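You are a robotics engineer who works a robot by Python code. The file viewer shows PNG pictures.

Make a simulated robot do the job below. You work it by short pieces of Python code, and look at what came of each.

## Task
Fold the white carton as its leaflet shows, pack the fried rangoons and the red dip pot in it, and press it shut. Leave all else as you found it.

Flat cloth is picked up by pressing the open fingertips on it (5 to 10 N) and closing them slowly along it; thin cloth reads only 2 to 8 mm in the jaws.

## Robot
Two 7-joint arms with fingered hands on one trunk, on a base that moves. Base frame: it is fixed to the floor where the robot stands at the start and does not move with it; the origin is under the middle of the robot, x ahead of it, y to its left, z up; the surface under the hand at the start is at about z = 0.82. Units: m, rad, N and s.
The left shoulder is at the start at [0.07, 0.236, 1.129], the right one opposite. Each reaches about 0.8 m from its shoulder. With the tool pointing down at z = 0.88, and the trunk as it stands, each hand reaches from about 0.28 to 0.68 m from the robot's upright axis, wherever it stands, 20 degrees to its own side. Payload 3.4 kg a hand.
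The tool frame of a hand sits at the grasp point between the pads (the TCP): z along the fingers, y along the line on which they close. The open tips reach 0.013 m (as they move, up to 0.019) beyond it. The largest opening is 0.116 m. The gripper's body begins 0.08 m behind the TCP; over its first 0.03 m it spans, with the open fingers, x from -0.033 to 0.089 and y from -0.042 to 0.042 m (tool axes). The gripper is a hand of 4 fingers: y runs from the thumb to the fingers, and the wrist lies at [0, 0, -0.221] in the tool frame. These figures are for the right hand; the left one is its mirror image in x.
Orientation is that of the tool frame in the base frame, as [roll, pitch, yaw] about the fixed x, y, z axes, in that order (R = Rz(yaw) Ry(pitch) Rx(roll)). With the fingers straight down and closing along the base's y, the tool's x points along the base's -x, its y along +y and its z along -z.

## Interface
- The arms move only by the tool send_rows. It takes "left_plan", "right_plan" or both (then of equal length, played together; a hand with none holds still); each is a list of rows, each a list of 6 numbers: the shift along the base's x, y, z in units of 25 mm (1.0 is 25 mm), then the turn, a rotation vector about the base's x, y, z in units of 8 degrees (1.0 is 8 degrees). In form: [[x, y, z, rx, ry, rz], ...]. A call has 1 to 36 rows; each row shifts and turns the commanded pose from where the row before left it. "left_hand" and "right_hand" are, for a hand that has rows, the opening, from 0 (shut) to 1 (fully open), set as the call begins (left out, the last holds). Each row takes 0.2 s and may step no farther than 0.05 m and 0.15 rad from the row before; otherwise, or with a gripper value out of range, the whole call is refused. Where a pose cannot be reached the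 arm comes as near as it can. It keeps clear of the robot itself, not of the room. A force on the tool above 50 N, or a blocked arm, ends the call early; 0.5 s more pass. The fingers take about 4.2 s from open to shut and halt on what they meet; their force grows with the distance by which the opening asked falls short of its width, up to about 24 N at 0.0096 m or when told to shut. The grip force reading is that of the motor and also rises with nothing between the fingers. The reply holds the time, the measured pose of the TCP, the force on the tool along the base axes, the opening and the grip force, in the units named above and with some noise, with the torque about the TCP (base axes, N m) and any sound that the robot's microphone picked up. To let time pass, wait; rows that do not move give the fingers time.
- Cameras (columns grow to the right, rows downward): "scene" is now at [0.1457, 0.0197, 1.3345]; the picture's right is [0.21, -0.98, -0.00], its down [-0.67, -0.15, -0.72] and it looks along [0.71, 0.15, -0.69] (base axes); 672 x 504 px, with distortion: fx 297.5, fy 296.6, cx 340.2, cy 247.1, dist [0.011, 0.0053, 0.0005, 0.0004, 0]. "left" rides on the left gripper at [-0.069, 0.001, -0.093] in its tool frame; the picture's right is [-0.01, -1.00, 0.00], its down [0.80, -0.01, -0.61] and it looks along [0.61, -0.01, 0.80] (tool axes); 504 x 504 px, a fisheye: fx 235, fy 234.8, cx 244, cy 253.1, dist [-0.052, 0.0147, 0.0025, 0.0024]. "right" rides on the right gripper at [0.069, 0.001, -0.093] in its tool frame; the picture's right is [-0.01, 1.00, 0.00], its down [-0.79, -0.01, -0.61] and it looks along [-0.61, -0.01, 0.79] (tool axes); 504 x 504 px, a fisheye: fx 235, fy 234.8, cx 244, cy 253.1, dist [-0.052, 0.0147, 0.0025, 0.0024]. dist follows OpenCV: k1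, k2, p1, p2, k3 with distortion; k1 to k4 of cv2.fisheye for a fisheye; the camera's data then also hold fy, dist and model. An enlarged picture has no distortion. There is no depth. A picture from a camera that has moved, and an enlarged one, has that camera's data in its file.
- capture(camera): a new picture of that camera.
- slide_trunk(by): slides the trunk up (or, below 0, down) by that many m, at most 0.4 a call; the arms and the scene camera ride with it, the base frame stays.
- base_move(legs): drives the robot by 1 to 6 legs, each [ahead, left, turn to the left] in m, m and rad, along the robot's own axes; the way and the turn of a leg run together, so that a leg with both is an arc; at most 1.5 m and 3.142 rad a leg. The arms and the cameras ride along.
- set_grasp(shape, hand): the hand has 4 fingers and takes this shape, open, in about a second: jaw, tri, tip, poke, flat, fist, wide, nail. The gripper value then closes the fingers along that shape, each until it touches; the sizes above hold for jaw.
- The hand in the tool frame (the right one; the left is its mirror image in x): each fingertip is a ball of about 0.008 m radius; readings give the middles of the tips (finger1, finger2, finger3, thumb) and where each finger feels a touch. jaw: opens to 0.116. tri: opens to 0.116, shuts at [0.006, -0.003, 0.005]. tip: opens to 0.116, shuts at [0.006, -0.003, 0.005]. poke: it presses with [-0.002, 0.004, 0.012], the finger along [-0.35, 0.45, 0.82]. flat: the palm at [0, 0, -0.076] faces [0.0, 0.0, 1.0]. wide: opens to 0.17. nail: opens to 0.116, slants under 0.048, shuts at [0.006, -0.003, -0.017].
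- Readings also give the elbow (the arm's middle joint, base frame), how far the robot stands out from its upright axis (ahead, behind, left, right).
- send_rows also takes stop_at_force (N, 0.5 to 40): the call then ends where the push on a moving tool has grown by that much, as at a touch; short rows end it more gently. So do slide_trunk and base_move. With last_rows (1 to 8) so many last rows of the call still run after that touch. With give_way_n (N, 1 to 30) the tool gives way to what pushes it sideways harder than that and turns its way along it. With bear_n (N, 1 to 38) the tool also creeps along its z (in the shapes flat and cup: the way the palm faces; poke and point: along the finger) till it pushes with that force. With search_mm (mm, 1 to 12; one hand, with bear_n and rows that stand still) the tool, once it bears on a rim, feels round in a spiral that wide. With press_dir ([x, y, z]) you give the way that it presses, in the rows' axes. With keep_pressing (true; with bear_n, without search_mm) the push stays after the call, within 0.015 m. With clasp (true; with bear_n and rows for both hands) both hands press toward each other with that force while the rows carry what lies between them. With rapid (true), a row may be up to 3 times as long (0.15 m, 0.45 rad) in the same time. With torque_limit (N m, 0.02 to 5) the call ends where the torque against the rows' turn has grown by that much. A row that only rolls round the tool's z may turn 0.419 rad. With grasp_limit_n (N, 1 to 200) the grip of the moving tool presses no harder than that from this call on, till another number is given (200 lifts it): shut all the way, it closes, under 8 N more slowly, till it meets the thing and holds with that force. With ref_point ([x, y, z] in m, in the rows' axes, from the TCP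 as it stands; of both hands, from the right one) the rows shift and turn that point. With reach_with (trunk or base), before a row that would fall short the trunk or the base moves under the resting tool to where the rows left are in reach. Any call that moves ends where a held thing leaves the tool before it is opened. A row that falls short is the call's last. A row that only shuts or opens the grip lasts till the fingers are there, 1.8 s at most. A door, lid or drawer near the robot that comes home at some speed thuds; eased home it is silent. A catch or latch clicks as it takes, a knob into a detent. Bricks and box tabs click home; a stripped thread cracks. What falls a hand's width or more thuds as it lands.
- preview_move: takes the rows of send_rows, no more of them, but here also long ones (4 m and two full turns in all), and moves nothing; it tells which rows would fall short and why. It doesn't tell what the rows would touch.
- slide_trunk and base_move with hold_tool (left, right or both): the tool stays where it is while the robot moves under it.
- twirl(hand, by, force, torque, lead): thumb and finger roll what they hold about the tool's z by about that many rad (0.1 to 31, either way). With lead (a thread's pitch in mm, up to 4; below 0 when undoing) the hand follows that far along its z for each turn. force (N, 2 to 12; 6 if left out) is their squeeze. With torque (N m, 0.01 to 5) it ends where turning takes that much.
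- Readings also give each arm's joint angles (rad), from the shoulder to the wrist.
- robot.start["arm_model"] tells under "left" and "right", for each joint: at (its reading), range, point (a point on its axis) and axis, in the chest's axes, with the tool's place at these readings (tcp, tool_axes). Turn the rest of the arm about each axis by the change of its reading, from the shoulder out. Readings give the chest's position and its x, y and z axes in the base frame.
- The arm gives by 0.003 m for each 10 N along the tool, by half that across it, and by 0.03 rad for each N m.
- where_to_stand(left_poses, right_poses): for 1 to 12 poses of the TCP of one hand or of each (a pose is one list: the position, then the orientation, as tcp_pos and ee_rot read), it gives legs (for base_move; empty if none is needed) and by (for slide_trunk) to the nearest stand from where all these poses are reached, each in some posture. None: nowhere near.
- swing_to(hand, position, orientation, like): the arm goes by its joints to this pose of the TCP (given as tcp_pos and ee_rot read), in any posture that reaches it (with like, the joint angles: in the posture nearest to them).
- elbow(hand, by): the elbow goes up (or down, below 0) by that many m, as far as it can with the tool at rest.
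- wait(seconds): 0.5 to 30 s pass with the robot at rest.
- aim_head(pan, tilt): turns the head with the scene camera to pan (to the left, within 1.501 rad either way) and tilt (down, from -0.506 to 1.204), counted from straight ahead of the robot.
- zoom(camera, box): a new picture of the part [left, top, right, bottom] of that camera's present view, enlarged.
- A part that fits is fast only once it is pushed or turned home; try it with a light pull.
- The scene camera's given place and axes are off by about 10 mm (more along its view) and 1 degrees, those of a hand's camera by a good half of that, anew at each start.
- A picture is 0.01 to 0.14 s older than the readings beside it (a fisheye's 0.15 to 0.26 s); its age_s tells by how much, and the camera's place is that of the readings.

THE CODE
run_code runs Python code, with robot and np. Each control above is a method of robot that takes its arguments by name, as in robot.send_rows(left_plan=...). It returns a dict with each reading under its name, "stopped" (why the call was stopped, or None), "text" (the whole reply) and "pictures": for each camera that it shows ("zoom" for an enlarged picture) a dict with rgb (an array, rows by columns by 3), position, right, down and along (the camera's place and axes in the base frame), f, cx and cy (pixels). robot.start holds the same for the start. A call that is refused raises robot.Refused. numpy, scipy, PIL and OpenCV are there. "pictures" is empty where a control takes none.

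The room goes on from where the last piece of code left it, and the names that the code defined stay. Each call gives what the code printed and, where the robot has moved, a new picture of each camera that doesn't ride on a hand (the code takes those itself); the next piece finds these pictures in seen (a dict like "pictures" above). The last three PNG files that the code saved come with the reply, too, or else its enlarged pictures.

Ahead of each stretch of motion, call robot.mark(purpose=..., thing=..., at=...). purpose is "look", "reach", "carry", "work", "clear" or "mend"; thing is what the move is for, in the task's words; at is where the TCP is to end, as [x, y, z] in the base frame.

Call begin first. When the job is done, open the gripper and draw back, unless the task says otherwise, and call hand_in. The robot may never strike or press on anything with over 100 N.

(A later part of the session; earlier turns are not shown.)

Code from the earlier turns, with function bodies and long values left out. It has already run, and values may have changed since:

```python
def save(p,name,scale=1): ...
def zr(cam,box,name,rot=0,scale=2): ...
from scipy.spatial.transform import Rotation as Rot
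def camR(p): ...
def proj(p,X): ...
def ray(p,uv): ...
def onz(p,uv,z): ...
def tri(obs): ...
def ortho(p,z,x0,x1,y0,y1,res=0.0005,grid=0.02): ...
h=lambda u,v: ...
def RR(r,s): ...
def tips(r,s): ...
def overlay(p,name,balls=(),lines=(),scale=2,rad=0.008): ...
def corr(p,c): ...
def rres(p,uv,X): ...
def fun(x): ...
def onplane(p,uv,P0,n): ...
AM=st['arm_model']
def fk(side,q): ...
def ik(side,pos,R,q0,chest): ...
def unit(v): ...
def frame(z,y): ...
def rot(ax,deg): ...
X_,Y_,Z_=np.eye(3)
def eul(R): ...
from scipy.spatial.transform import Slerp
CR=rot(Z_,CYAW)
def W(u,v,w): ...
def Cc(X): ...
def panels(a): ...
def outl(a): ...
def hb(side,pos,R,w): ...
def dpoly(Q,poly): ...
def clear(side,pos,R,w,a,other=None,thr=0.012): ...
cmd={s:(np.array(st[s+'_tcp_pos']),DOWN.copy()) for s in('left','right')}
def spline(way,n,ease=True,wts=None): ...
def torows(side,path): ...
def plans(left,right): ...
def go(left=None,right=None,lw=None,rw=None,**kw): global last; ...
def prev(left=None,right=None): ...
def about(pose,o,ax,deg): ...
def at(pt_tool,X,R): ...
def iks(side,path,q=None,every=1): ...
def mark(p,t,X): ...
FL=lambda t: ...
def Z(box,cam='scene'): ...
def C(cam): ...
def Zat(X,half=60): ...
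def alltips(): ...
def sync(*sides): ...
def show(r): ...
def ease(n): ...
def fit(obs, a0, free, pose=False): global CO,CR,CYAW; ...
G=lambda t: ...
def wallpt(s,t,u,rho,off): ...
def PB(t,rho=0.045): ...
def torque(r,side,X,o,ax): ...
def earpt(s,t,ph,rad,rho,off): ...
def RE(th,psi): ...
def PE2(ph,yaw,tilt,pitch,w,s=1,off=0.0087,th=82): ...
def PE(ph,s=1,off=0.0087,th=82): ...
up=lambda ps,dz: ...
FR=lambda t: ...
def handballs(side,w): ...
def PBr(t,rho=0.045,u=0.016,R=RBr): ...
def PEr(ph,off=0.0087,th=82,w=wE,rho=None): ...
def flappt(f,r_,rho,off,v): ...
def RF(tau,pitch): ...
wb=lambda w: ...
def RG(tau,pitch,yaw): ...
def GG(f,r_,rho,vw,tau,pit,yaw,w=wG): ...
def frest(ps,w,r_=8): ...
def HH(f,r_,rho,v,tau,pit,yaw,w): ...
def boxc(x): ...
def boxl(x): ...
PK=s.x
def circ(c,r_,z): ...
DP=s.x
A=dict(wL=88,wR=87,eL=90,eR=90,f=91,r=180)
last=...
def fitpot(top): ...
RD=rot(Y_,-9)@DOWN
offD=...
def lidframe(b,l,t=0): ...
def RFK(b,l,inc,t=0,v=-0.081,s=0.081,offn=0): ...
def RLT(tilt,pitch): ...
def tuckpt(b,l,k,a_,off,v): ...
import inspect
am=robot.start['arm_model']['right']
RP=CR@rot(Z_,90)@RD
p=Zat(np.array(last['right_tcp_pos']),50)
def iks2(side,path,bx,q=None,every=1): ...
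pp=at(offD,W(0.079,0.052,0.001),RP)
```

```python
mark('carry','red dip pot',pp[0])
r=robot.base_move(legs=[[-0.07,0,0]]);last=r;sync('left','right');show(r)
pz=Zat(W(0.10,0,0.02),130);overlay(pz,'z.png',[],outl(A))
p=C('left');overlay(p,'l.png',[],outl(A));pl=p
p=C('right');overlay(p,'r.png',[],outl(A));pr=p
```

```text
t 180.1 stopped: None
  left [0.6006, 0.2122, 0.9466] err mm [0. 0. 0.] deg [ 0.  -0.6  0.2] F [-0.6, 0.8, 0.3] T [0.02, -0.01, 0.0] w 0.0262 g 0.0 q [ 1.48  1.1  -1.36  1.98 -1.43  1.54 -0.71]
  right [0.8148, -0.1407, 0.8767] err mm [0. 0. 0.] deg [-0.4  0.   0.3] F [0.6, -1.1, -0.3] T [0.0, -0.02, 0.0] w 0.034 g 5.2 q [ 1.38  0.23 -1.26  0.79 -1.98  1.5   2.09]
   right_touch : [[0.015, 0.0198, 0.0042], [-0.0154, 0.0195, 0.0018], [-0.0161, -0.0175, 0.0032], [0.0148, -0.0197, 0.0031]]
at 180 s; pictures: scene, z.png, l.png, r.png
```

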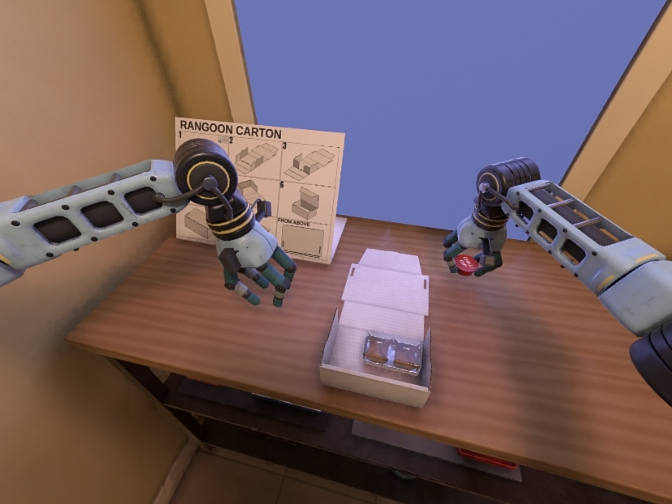

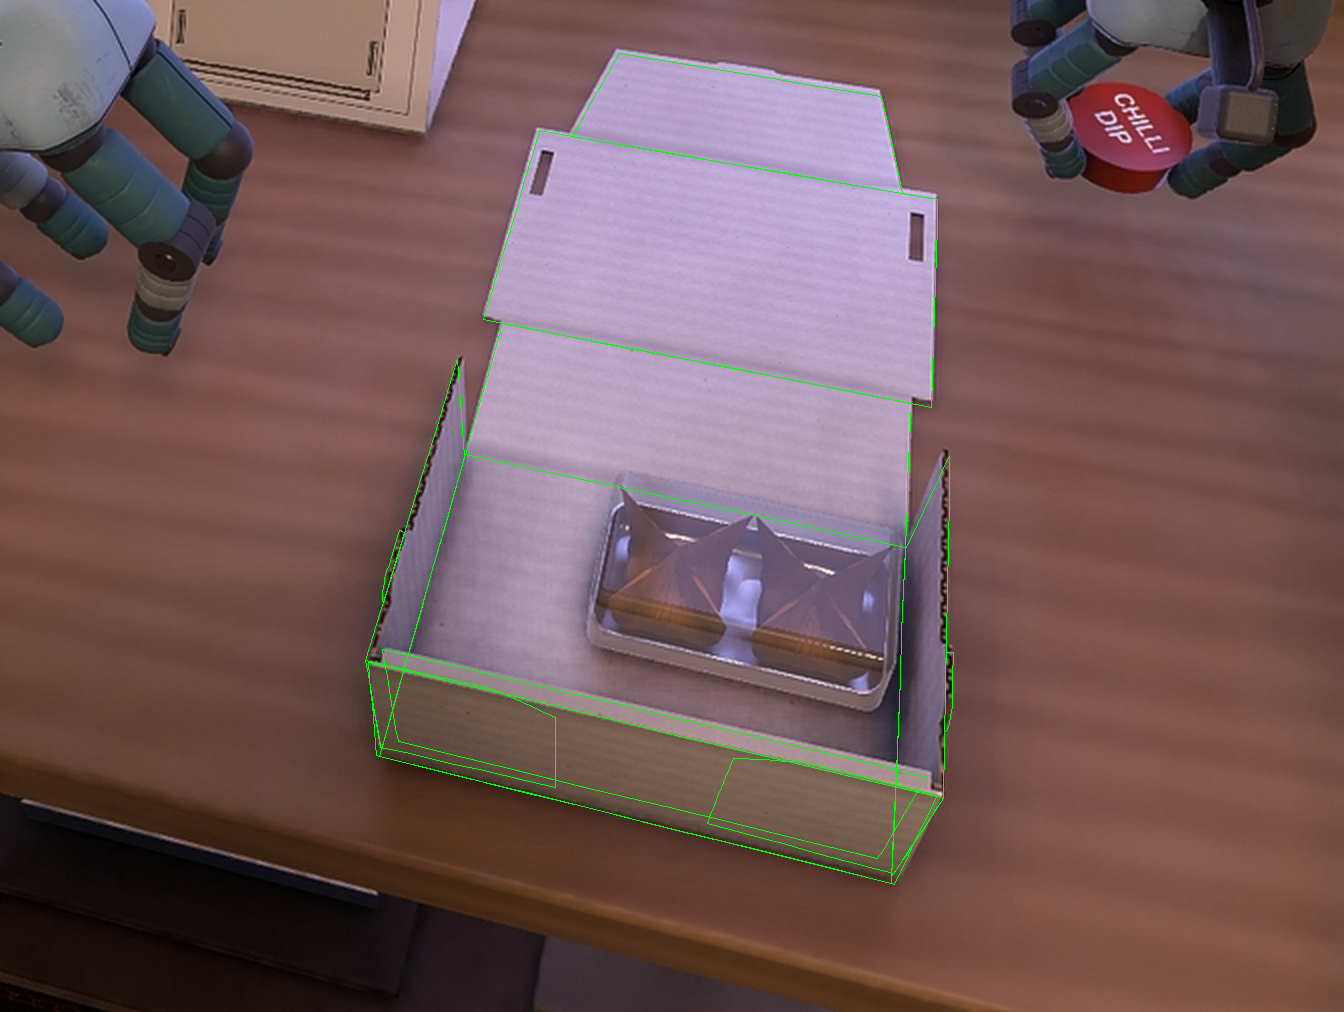

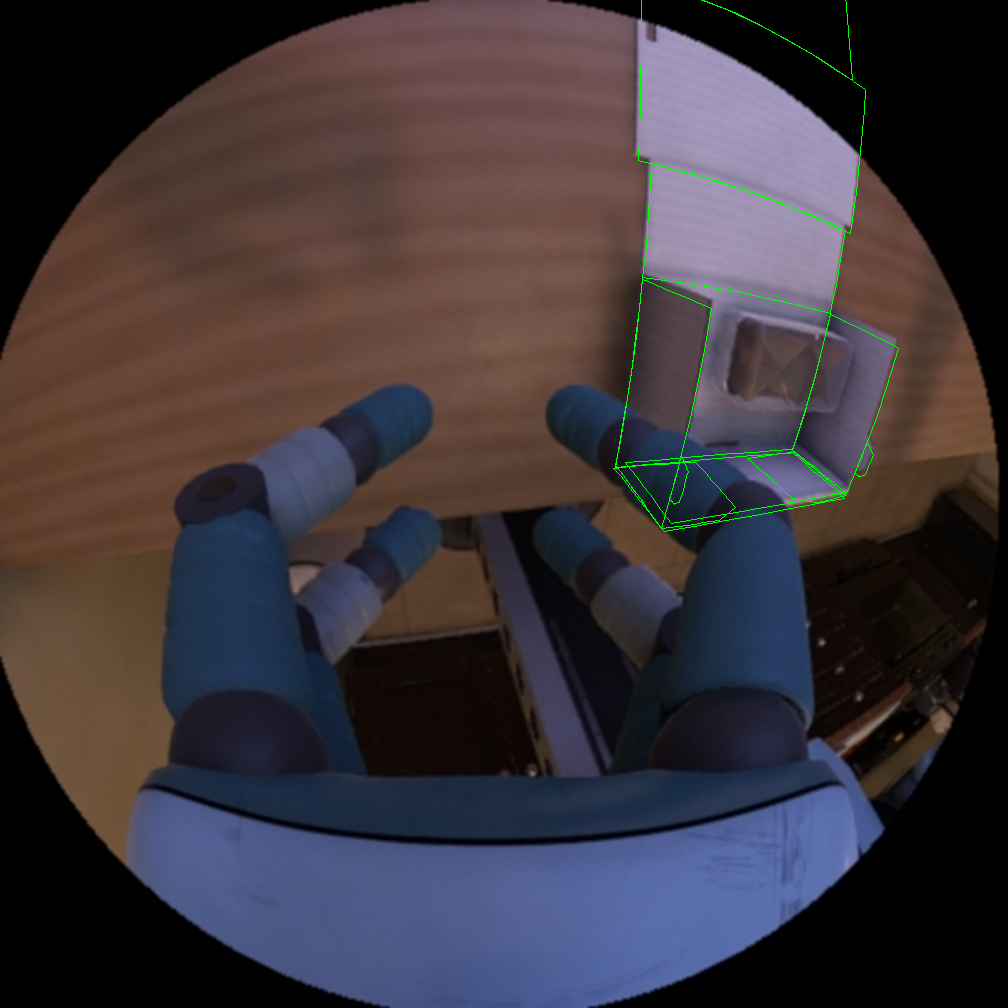

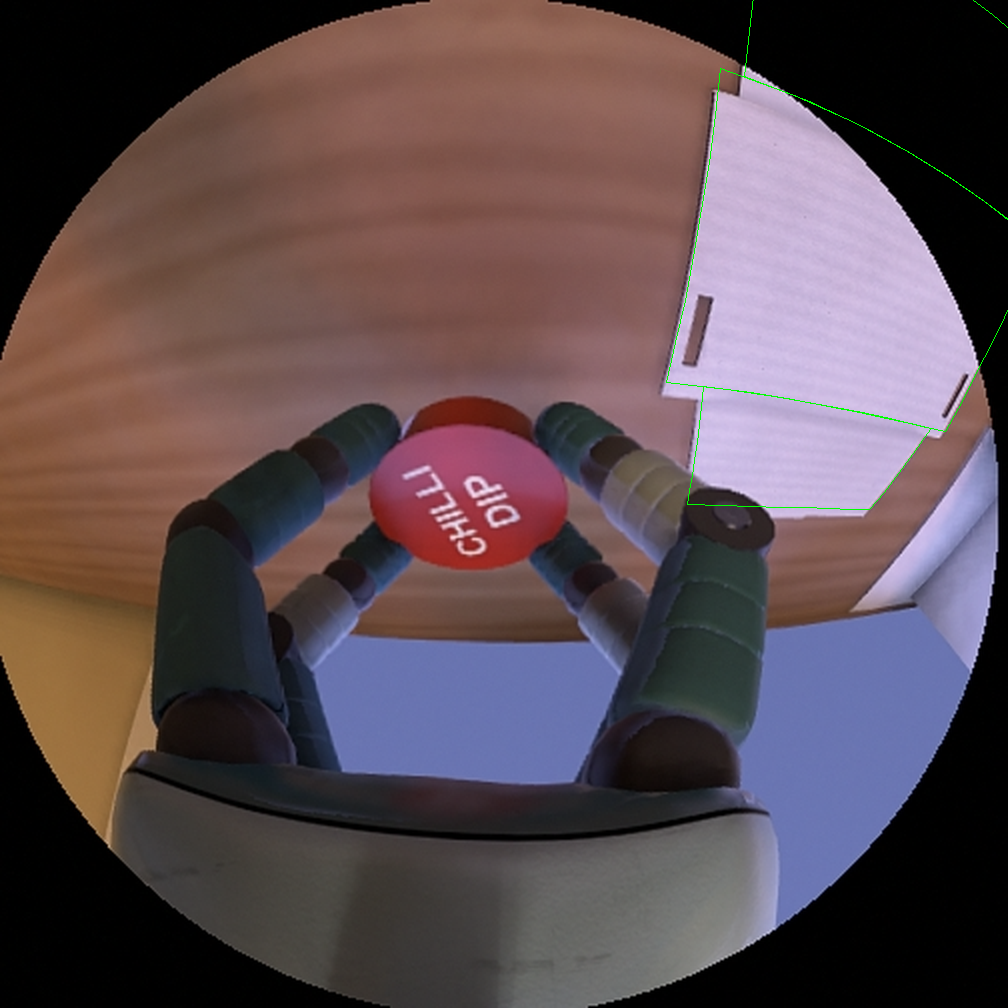

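```python
A=fit([(pz,(538,128),'l',2),(pz,(937,195),'l',3),(pz,(484,316),'l',1),(pz,(931,402),'l',0),(pz,(460,356),'wL',2),(pz,(946,451),'wR',2),(pl,(711,299),'wL',2),(pl,(895,339),'wR',2),(pl,(637,155),'l',1),(pr,(664,394),'l',3),(pr,(717,91),'l',0)],A,['wL','wR'],pose=True)
RP=CR@rot(Z_,90)@RD
pp=at(offD,W(0.079,0.051,0.001),RP)
c=cmd['right']
mid=(np.array([0.72,-0.02,0.935]),Slerp([0,1],Rot.from_matrix([c[1],RP]))(0.55).as_matrix())
pa=spline([c,mid,(pp[0]+[0.012,-0.012,0.088],RP),(pp[0]+[0,-0.004,0.05],RP)],18)
LB=hb('left',*cmd['left'],0.026)
for p in pa: print(np.round(p[0],3),clear('right',*p,0.034,A,LB))
prev(None,pa)
```

```text
{'wL': 87.5, 'wR': 89.7, 'eL': 90.0, 'eR': 90.0, 'f': 91.0, 'r': 180.0} [0.5201 0.0212 0.821 ] -0.54 res [0.9 1.6 0.8 1.7 1.5 2.4 1.5 2.7 0.7 0.9 3.6]
[ 0.81  -0.132  0.883] {'hand': 289}
[ 0.803 -0.121  0.891] {'hand': 275}
[ 0.795 -0.108  0.899] {'hand': 259}
[ 0.785 -0.094  0.908] {'hand': 242}
[ 0.774 -0.079  0.917] {'hand': 224}
[ 0.761 -0.064  0.924] {'hand': 205}
[ 0.747 -0.048  0.93 ] {'hand': 182}
[ 0.733 -0.032  0.934] {'hand': 161}
[ 0.717 -0.017  0.935] {'hand': 141}
[ 0.698 -0.001  0.935] {'hand': 121}
[0.677 0.015 0.934] {'hand': 104}
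[0.656 0.03  0.933] {'hand': 92}
[0.638 0.042 0.931] {'hand': 86}
[0.623 0.052 0.929] {'hand': 81}
[0.613 0.058 0.927] {'hand': 74}
[0.607 0.062 0.918] {'hand': 67}
[0.603 0.065 0.902] {'hand': 61}
[0.6   0.067 0.889] {'wL': 11, 'hand': 59}
every row is in reach
right fingertips at the last pose, as now bent (base frame): [[0.576, 0.047, 0.883], [0.576, 0.085, 0.889], [0.624, 0.085, 0.889], [0.625, 0.047, 0.883]]
at 180 s; pictures: scene
```

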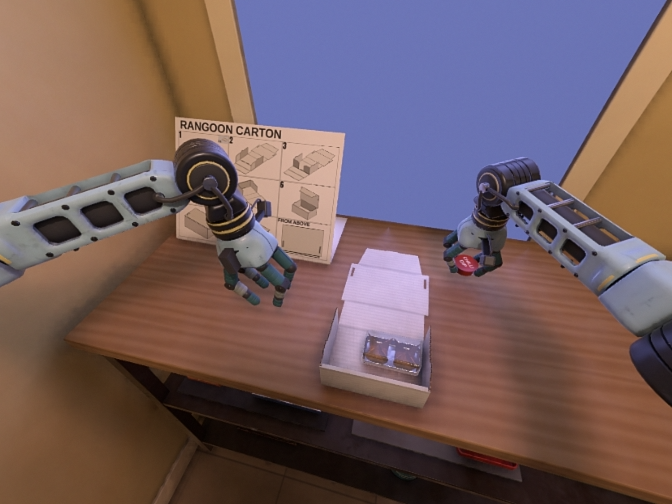

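```python
mid=(np.array([0.715,0.0,0.905]),Slerp([0,1],Rot.from_matrix([c[1],RP]))(0.62).as_matrix())
pa=spline([c,mid,(pp[0]+[0.025,-0.012,0.064],RP),(pp[0]+[0,-0.003,0.045],RP)],18)
print([clear('right',*p,0.034,A) for p in pa])
mark('carry','red dip pot',pp[0])
r=go(right=pa)
pz=Zat(W(0.07,0.02,0.03),90);overlay(pz,'z.png',tips(last,'right'),outl(A))
t=np.linspace(0,2*np.pi,30);ring=np.array([W(0.079+.025*np.cos(a),0.051+.025*np.sin(a),0.019) for a in t])
p=C('left');overlay(p,'l.png',[],outl(A)+[ring]);pl=p
p=C('right');overlay(p,'r.png',[],outl(A)+[ring]);pr=p
```

```text
[{}, {}, {}, {}, {}, {}, {}, {}, {}, {}, {}, {}, {}, {}, {}, {}, {}, {'wL': 10, 'tL': 12}]
t 185.0 stopped: None
  left [0.5988, 0.2133, 0.9464] err mm [-1.8  1.1 -0.2] deg [ 0.  -0.7  0.2] F [0.5, -0.3, 0.5] T [0.06, 0.0, 0.04] w 0.0262 g 0.1 q [ 1.48  1.1  -1.36  1.98 -1.43  1.54 -0.71]
  right [0.6015, 0.0672, 0.8858] err mm [ 1.1 -0.6  2.1] deg [ 0.2 -0.2  0.1] F [0.2, 0.1, 0.0] T [0.0, 0.01, -0.01] w 0.0336 g 6.5 q [ 1.3   0.17 -1.35  1.55 -1.81  1.57  1.34]
   right_touch : [[0.0151, 0.0205, 0.0034], [-0.0146, 0.0201, 0.0023], [-0.0159, -0.0179, 0.0029], [0.0146, -0.0192, 0.0032]]
at 185 s; pictures: scene, z.png, l.png, r.png
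```

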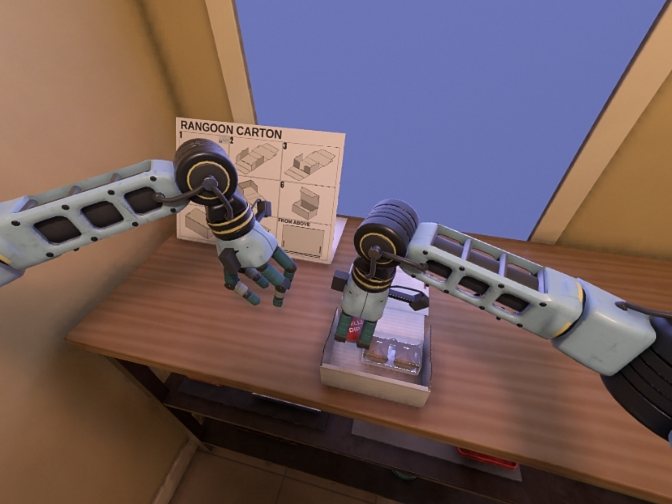

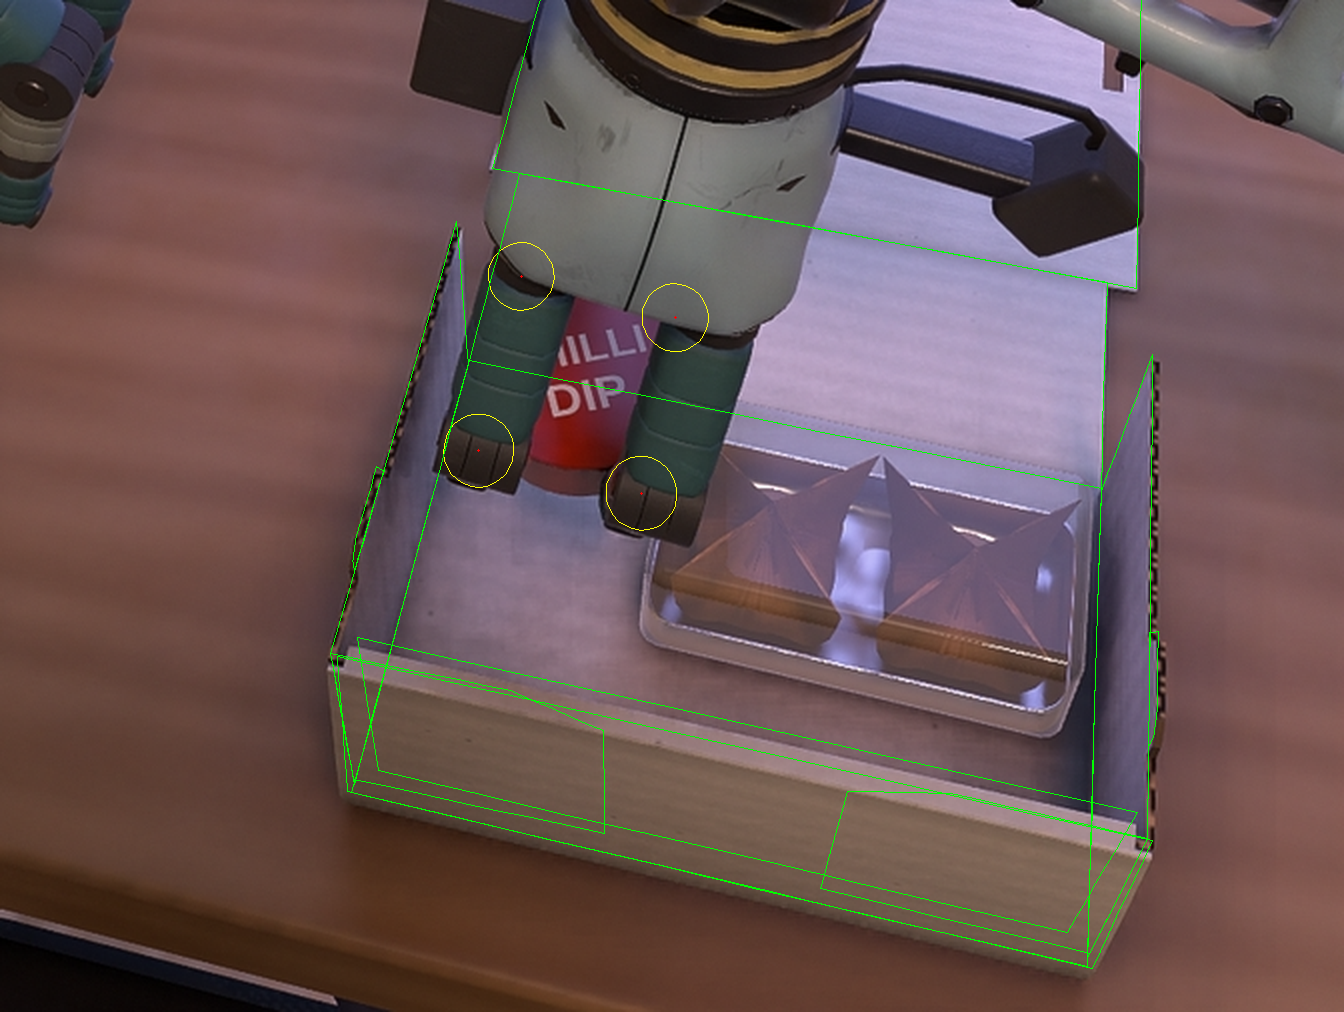

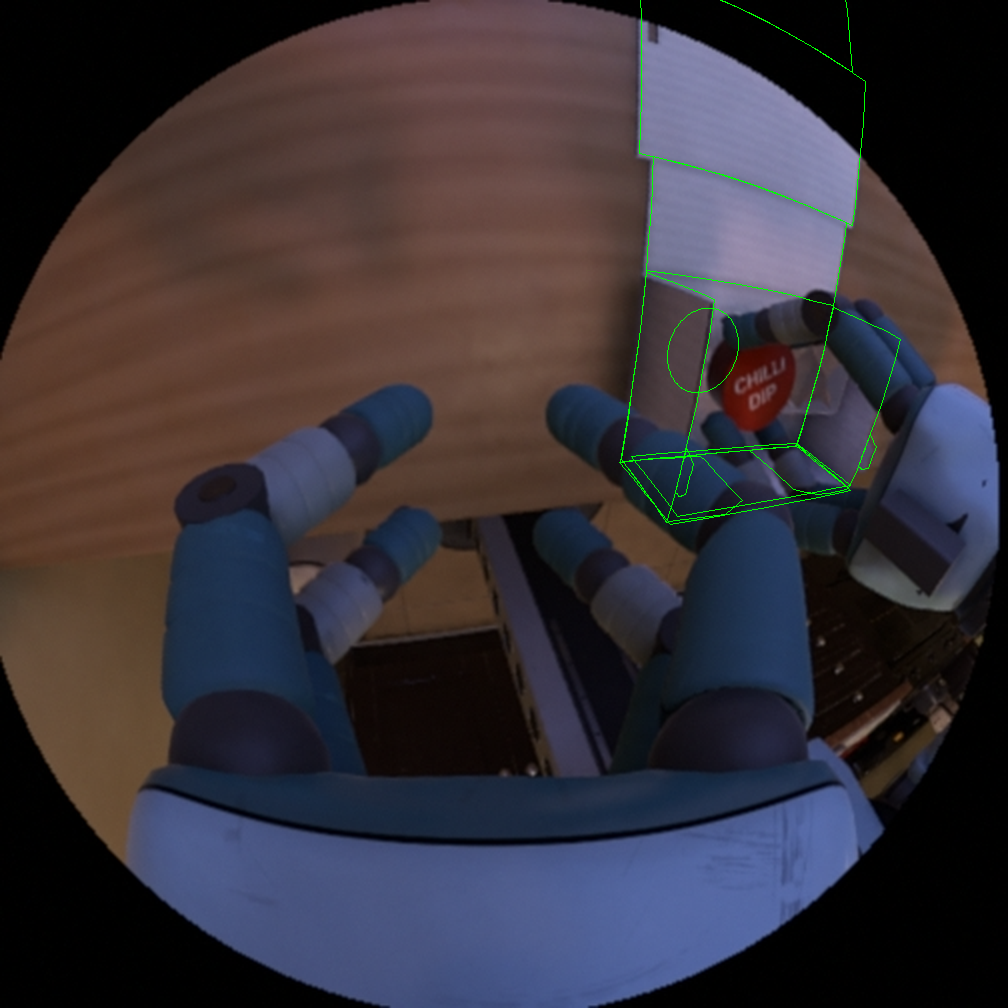

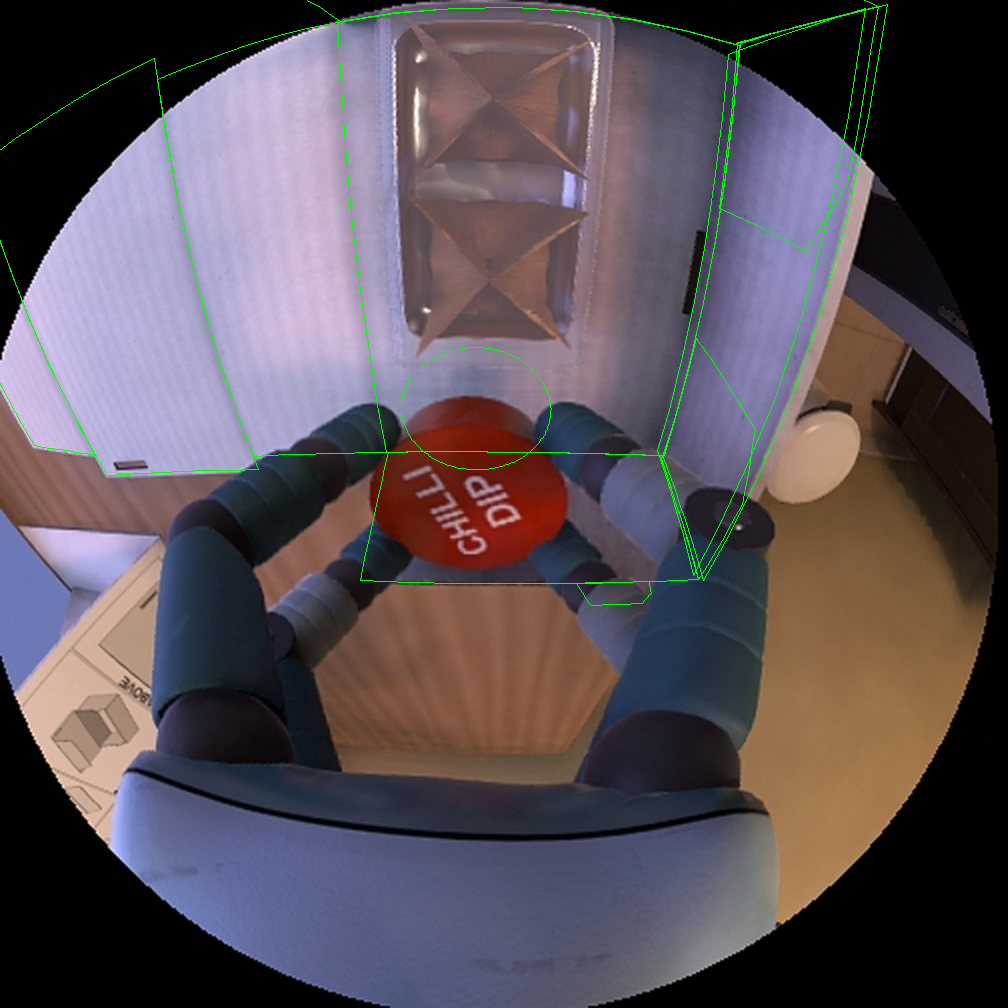

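```python
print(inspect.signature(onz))
for uv in [(490,367),(410,366),(578,364),(383,100),(610,100)]:
    print(uv,[np.round(Cc(onz(pr,h(*uv),z)),4) for z in (0.852,0.855)])
for uv in [(698,231),(684,312),(706,233),(691,314)]:
    print('slot',np.round(Cc(onz(pr,h(*uv),0.822)),4))
for uv in [(862,168),(874,175),(800,380),(812,385),(500,585)]:
    print('spine',np.round(Cc(onz(pr,h(*uv),0.886)),4))
```

```text
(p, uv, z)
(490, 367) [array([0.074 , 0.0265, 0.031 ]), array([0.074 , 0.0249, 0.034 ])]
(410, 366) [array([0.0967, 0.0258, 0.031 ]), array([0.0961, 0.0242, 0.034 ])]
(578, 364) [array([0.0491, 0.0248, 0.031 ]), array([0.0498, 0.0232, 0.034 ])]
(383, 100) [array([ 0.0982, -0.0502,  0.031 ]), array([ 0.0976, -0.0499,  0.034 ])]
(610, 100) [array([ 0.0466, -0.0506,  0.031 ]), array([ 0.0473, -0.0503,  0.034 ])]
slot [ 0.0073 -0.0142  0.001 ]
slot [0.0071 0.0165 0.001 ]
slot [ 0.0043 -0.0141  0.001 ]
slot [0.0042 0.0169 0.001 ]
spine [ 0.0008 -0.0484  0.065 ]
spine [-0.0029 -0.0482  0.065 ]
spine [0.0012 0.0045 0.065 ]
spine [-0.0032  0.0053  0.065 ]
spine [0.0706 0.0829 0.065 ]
at 185 s; pictures: none, as the robot has not moved
```

```python
pp=at(offD,W(0.076,0.0535,0.001),RP)
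mark('carry','red dip pot',pp[0])
pa=spline([cmd['right'],up(pp,0.032),up(pp,-0.003)],11)
r=go(right=pa,stop_at_force=3)
p=C('right');overlay(p,'r.png',[],[]);pr=p
print(Cc(np.array(r['right_tcp_pos'])+RR(r,'right')@offD))
```

```text
t 188.1 stopped: stopped in row 11 (right hand): the force on the tool changed by as much as was asked; the commanded pose now lies on the row's line, as far along as the tool got
  left [0.5989, 0.2132, 0.9462] err mm [-1.7  1.  -0.4] deg [ 0.  -0.6  0.2] F [0.9, 0.5, 0.7] T [0.0, 0.02, -0.01] w 0.0262 g 0.0 q [ 1.48  1.1  -1.36  1.98 -1.43  1.54 -0.71]
  right [0.599, 0.071, 0.8388] err mm [0. 0. 0.] deg [0. 0. 0.] F [0.2, 0.6, 0.0] T [0.01, -0.01, 0.01] w 0.0339 g 6.1 q [ 1.24  0.16 -1.41  1.52 -1.87  1.49  1.32]
   right_touch : [[0.0144, 0.0201, 0.0041], [-0.0152, 0.0209, 0.0025], [-0.0164, -0.0191, 0.0031], [0.0141, -0.0191, 0.0033]]
   stopped in row 11 (right hand) : the force on the tool changed by as much as was asked; the commanded pose now lies on the row's line, as far along as the tool got
[0.0776 0.0512 0.0011]
at 188 s; pictures: scene, r.png
```

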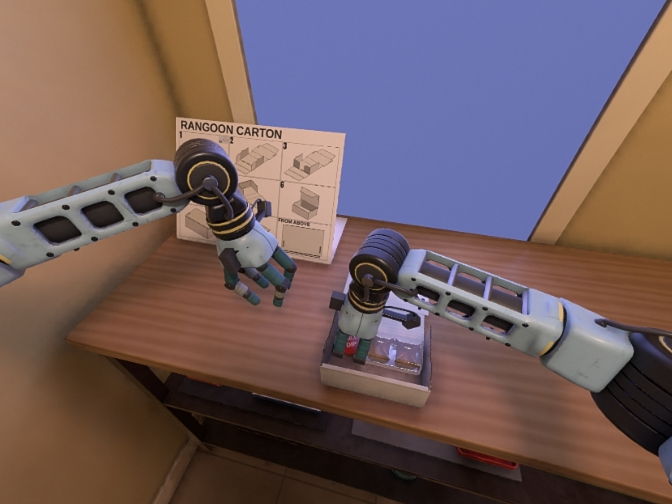

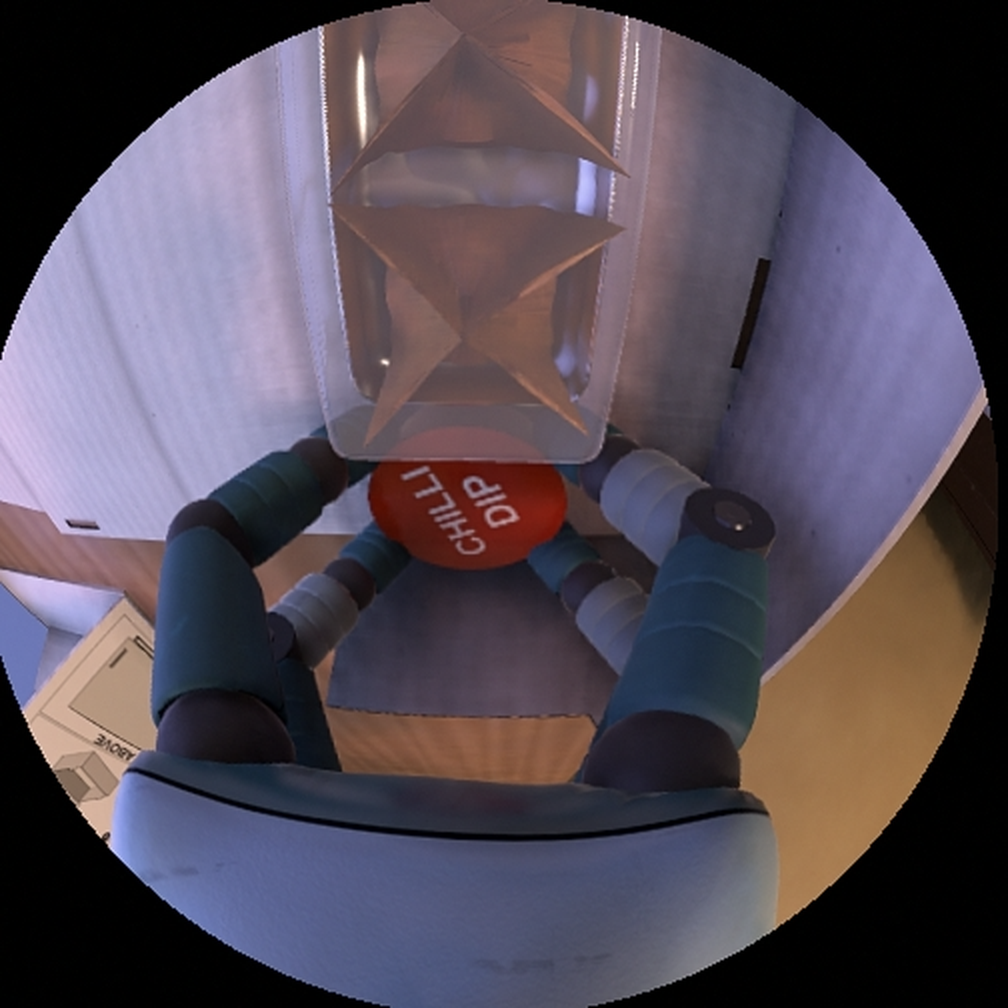

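```python
c=cmd['right']
top=(c[0]+[0.003,0.0,0.075],c[1])
pa=[c]*3+spline([c,(c[0]+[0,0.002,0.012],c[1]),(c[0]+[0,0.002,0.04],c[1]),top],6)
mark('clear','red dip pot',top[0])
r=go(right=pa,rw=0.048,grasp_limit_n=200)
p=C('right');overlay(p,'r.png',[],outl(A));pr=p
LS=at([0,0,.005],W(0.001,0.045,0.073),RLT(0,0))
pre=RFK(-2,0,30,10,v=-0.118)
pr_=spline([cmd['right'],(np.array([0.68,-0.02,0.925]),Slerp([0,1],Rot.from_matrix([cmd['right'][1],pre[1]]))(0.4).as_matrix()),pre],20)
pl_=[cmd['left']]*3+spline([cmd['left'],up((LS[0]+[0.005,0.02,0],LS[1]),0.032),up(LS,0.014)],17)
for a,b in zip(pl_,pr_): print(clear('left',*a,0.01,A,hb('right',*b,0.04)),clear('right',*b,0.04,A))
iks('left',pl_,every=5);iks('right',pr_,every=5);prev(pl_,pr_)
```

```text
t 191.2 stopped: None
  left [0.5988, 0.2132, 0.9464] err mm [-1.8  1.  -0.2] deg [ 0.  -0.7  0.2] F [-0.1, 0.2, -0.1] T [-0.04, 0.0, 0.03] w 0.0262 g 0.0 q [ 1.48  1.1  -1.36  1.98 -1.43  1.54 -0.71]
  right [0.6015, 0.0716, 0.914] err mm [-0.5  0.6  0.2] deg [-0.  -0.1 -0. ] F [0.4, -0.1, -0.5] T [0.01, 0.0, -0.01] w 0.049 g 0.1 q [ 1.35  0.15 -1.32  1.54 -1.77  1.62  1.35]
{'hand': 73} {}
{'hand': 85} {}
{'hand': 96} {}
{'hand': 104} {}
{'hand': 114} {}
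{'hand': 124} {}
{'hand': 135} {}
{'hand': 146} {}
{'hand': 157} {}
{'hand': 168} {}
{'hand': 178} {}
{'hand': 189} {}
{'hand': 195} {}
{'hand': 200} {}
{'hand': 205} {}
{'hand': 210} {}
{'hand': 216} {}
{'hand': 221} {}
{'hand': 222} {}
{'hand': 223} {'table': 7}
0 0.0002 [ 1.48  1.09 -1.37  1.95 -1.42  1.55 -0.73] elbow [0.38 0.47 1.12]
5 0.0 [ 1.49  1.1  -1.38  2.02 -1.45  1.54 -0.44] elbow [0.38 0.47 1.12]
10 0.0 [ 1.52  1.01 -1.41  2.15 -1.52  1.57  0.35] elbow [0.4  0.45 1.13]
15 0.0 [ 1.55  0.75 -1.47  2.15 -1.54  1.63  1.2 ] elbow [0.45 0.4  1.13]
19 0.0 [ 1.52  0.59 -1.52  2.1  -1.59  1.62  1.5 ] elbow [0.47 0.37 1.12]
0 0.0 [ 1.34  0.17 -1.3   1.51 -1.75  1.61  1.33] elbow [ 0.5  -0.25  1.08]
5 0.0 [ 1.27  0.34 -1.16  1.4  -1.6   1.58  1.34] elbow [ 0.49 -0.3   1.06]
10 0.0 [ 1.19  0.42 -1.01  1.14 -1.42  1.53  1.38] elbow [ 0.48 -0.32  1.05]
15 0.0001 [ 1.11  0.39 -0.9   0.8  -1.28  1.46  1.4 ] elbow [ 0.47 -0.32  1.03]
19 0.0002 [ 1.1   0.33 -0.84  0.55 -1.21  1.42  1.38] elbow [ 0.48 -0.3   1.03]
every row is in reach
left fingertips at the last pose, as now bent (base frame): [[0.499, 0.085, 0.909], [0.499, 0.047, 0.908], [0.541, 0.047, 0.908], [0.541, 0.085, 0.908]]
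right fingertips at the last pose, as now bent (base frame): [[0.754, -0.084, 0.887], [0.791, -0.082, 0.892], [0.8, -0.113, 0.836], [0.764, -0.116, 0.832]]
at 191 s; pictures: scene, r.png
```

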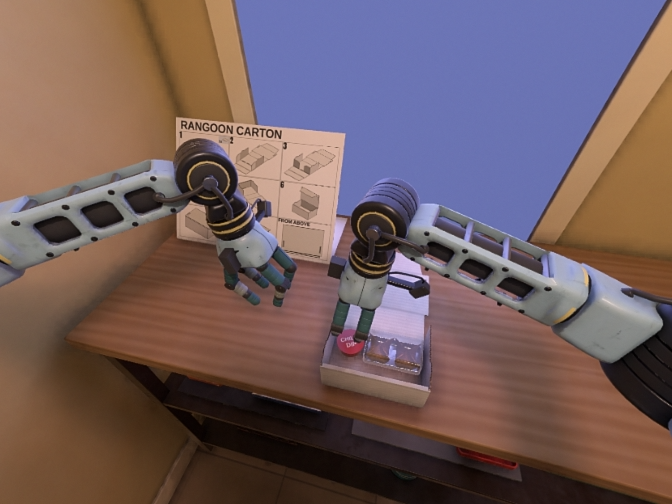

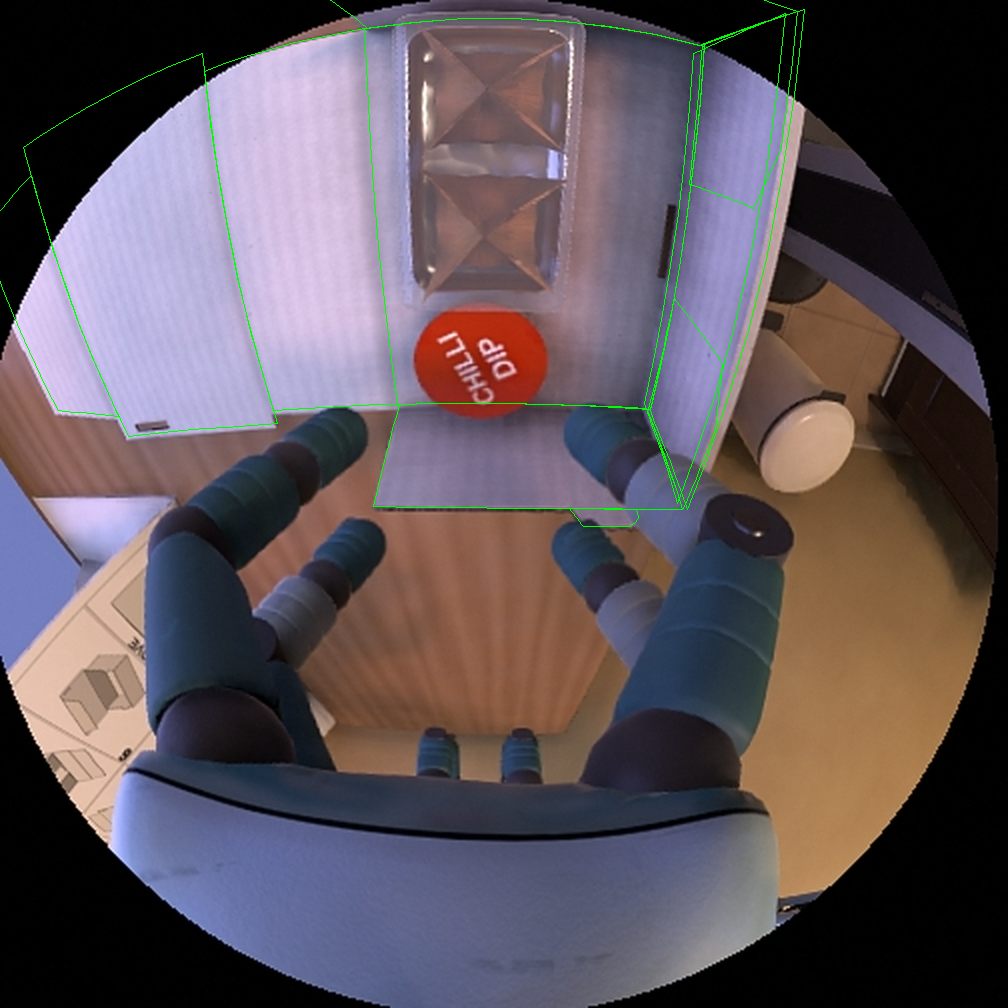

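```python
mark('reach','white carton',pre[0])
r=go(left=pl_,right=pr_,lw=0,rw=0.03)
pz=Zat(W(0.03,0.02,0.05),90);overlay(pz,'z.png',tips(last,'left'),outl(A))
p=C('left');overlay(p,'l.png',tips(last,'left'),outl(A));pl=p
p=C('right');overlay(p,'r.png',tips(last,'right'),outl(A));pr=p
print([np.round(Cc(t),4) for t in tips(last,'left')])
```

```text
t 195.8 stopped: None
  left [0.5185, 0.0653, 0.9131] err mm [-3.1 -0.8  0.1] deg [ 0.7  0.4 -0.1] F [0.5, 0.2, 0.3] T [0.0, -0.03, 0.0] w 0.0002 g 2.6 q [ 1.52  0.58 -1.51  2.11 -1.58  1.64  1.51]
  right [0.7774, -0.1029, 0.8615] err mm [-0.9  0.7 -2.6] deg [-0.4 -0.   0.2] F [-0.4, 0.2, 0.2] T [-0.03, 0.02, -0.02] w 0.03 g 0.1 q [ 1.08  0.36 -0.86  0.63 -1.2   1.4   1.42]
[array([-0.0099,  0.064 ,  0.0887]), array([-0.0074,  0.0257,  0.0873]), array([0.0044, 0.0248, 0.0876]), array([0.0025, 0.0629, 0.0882])]
at 196 s; pictures: scene, z.png, l.png, r.png
```

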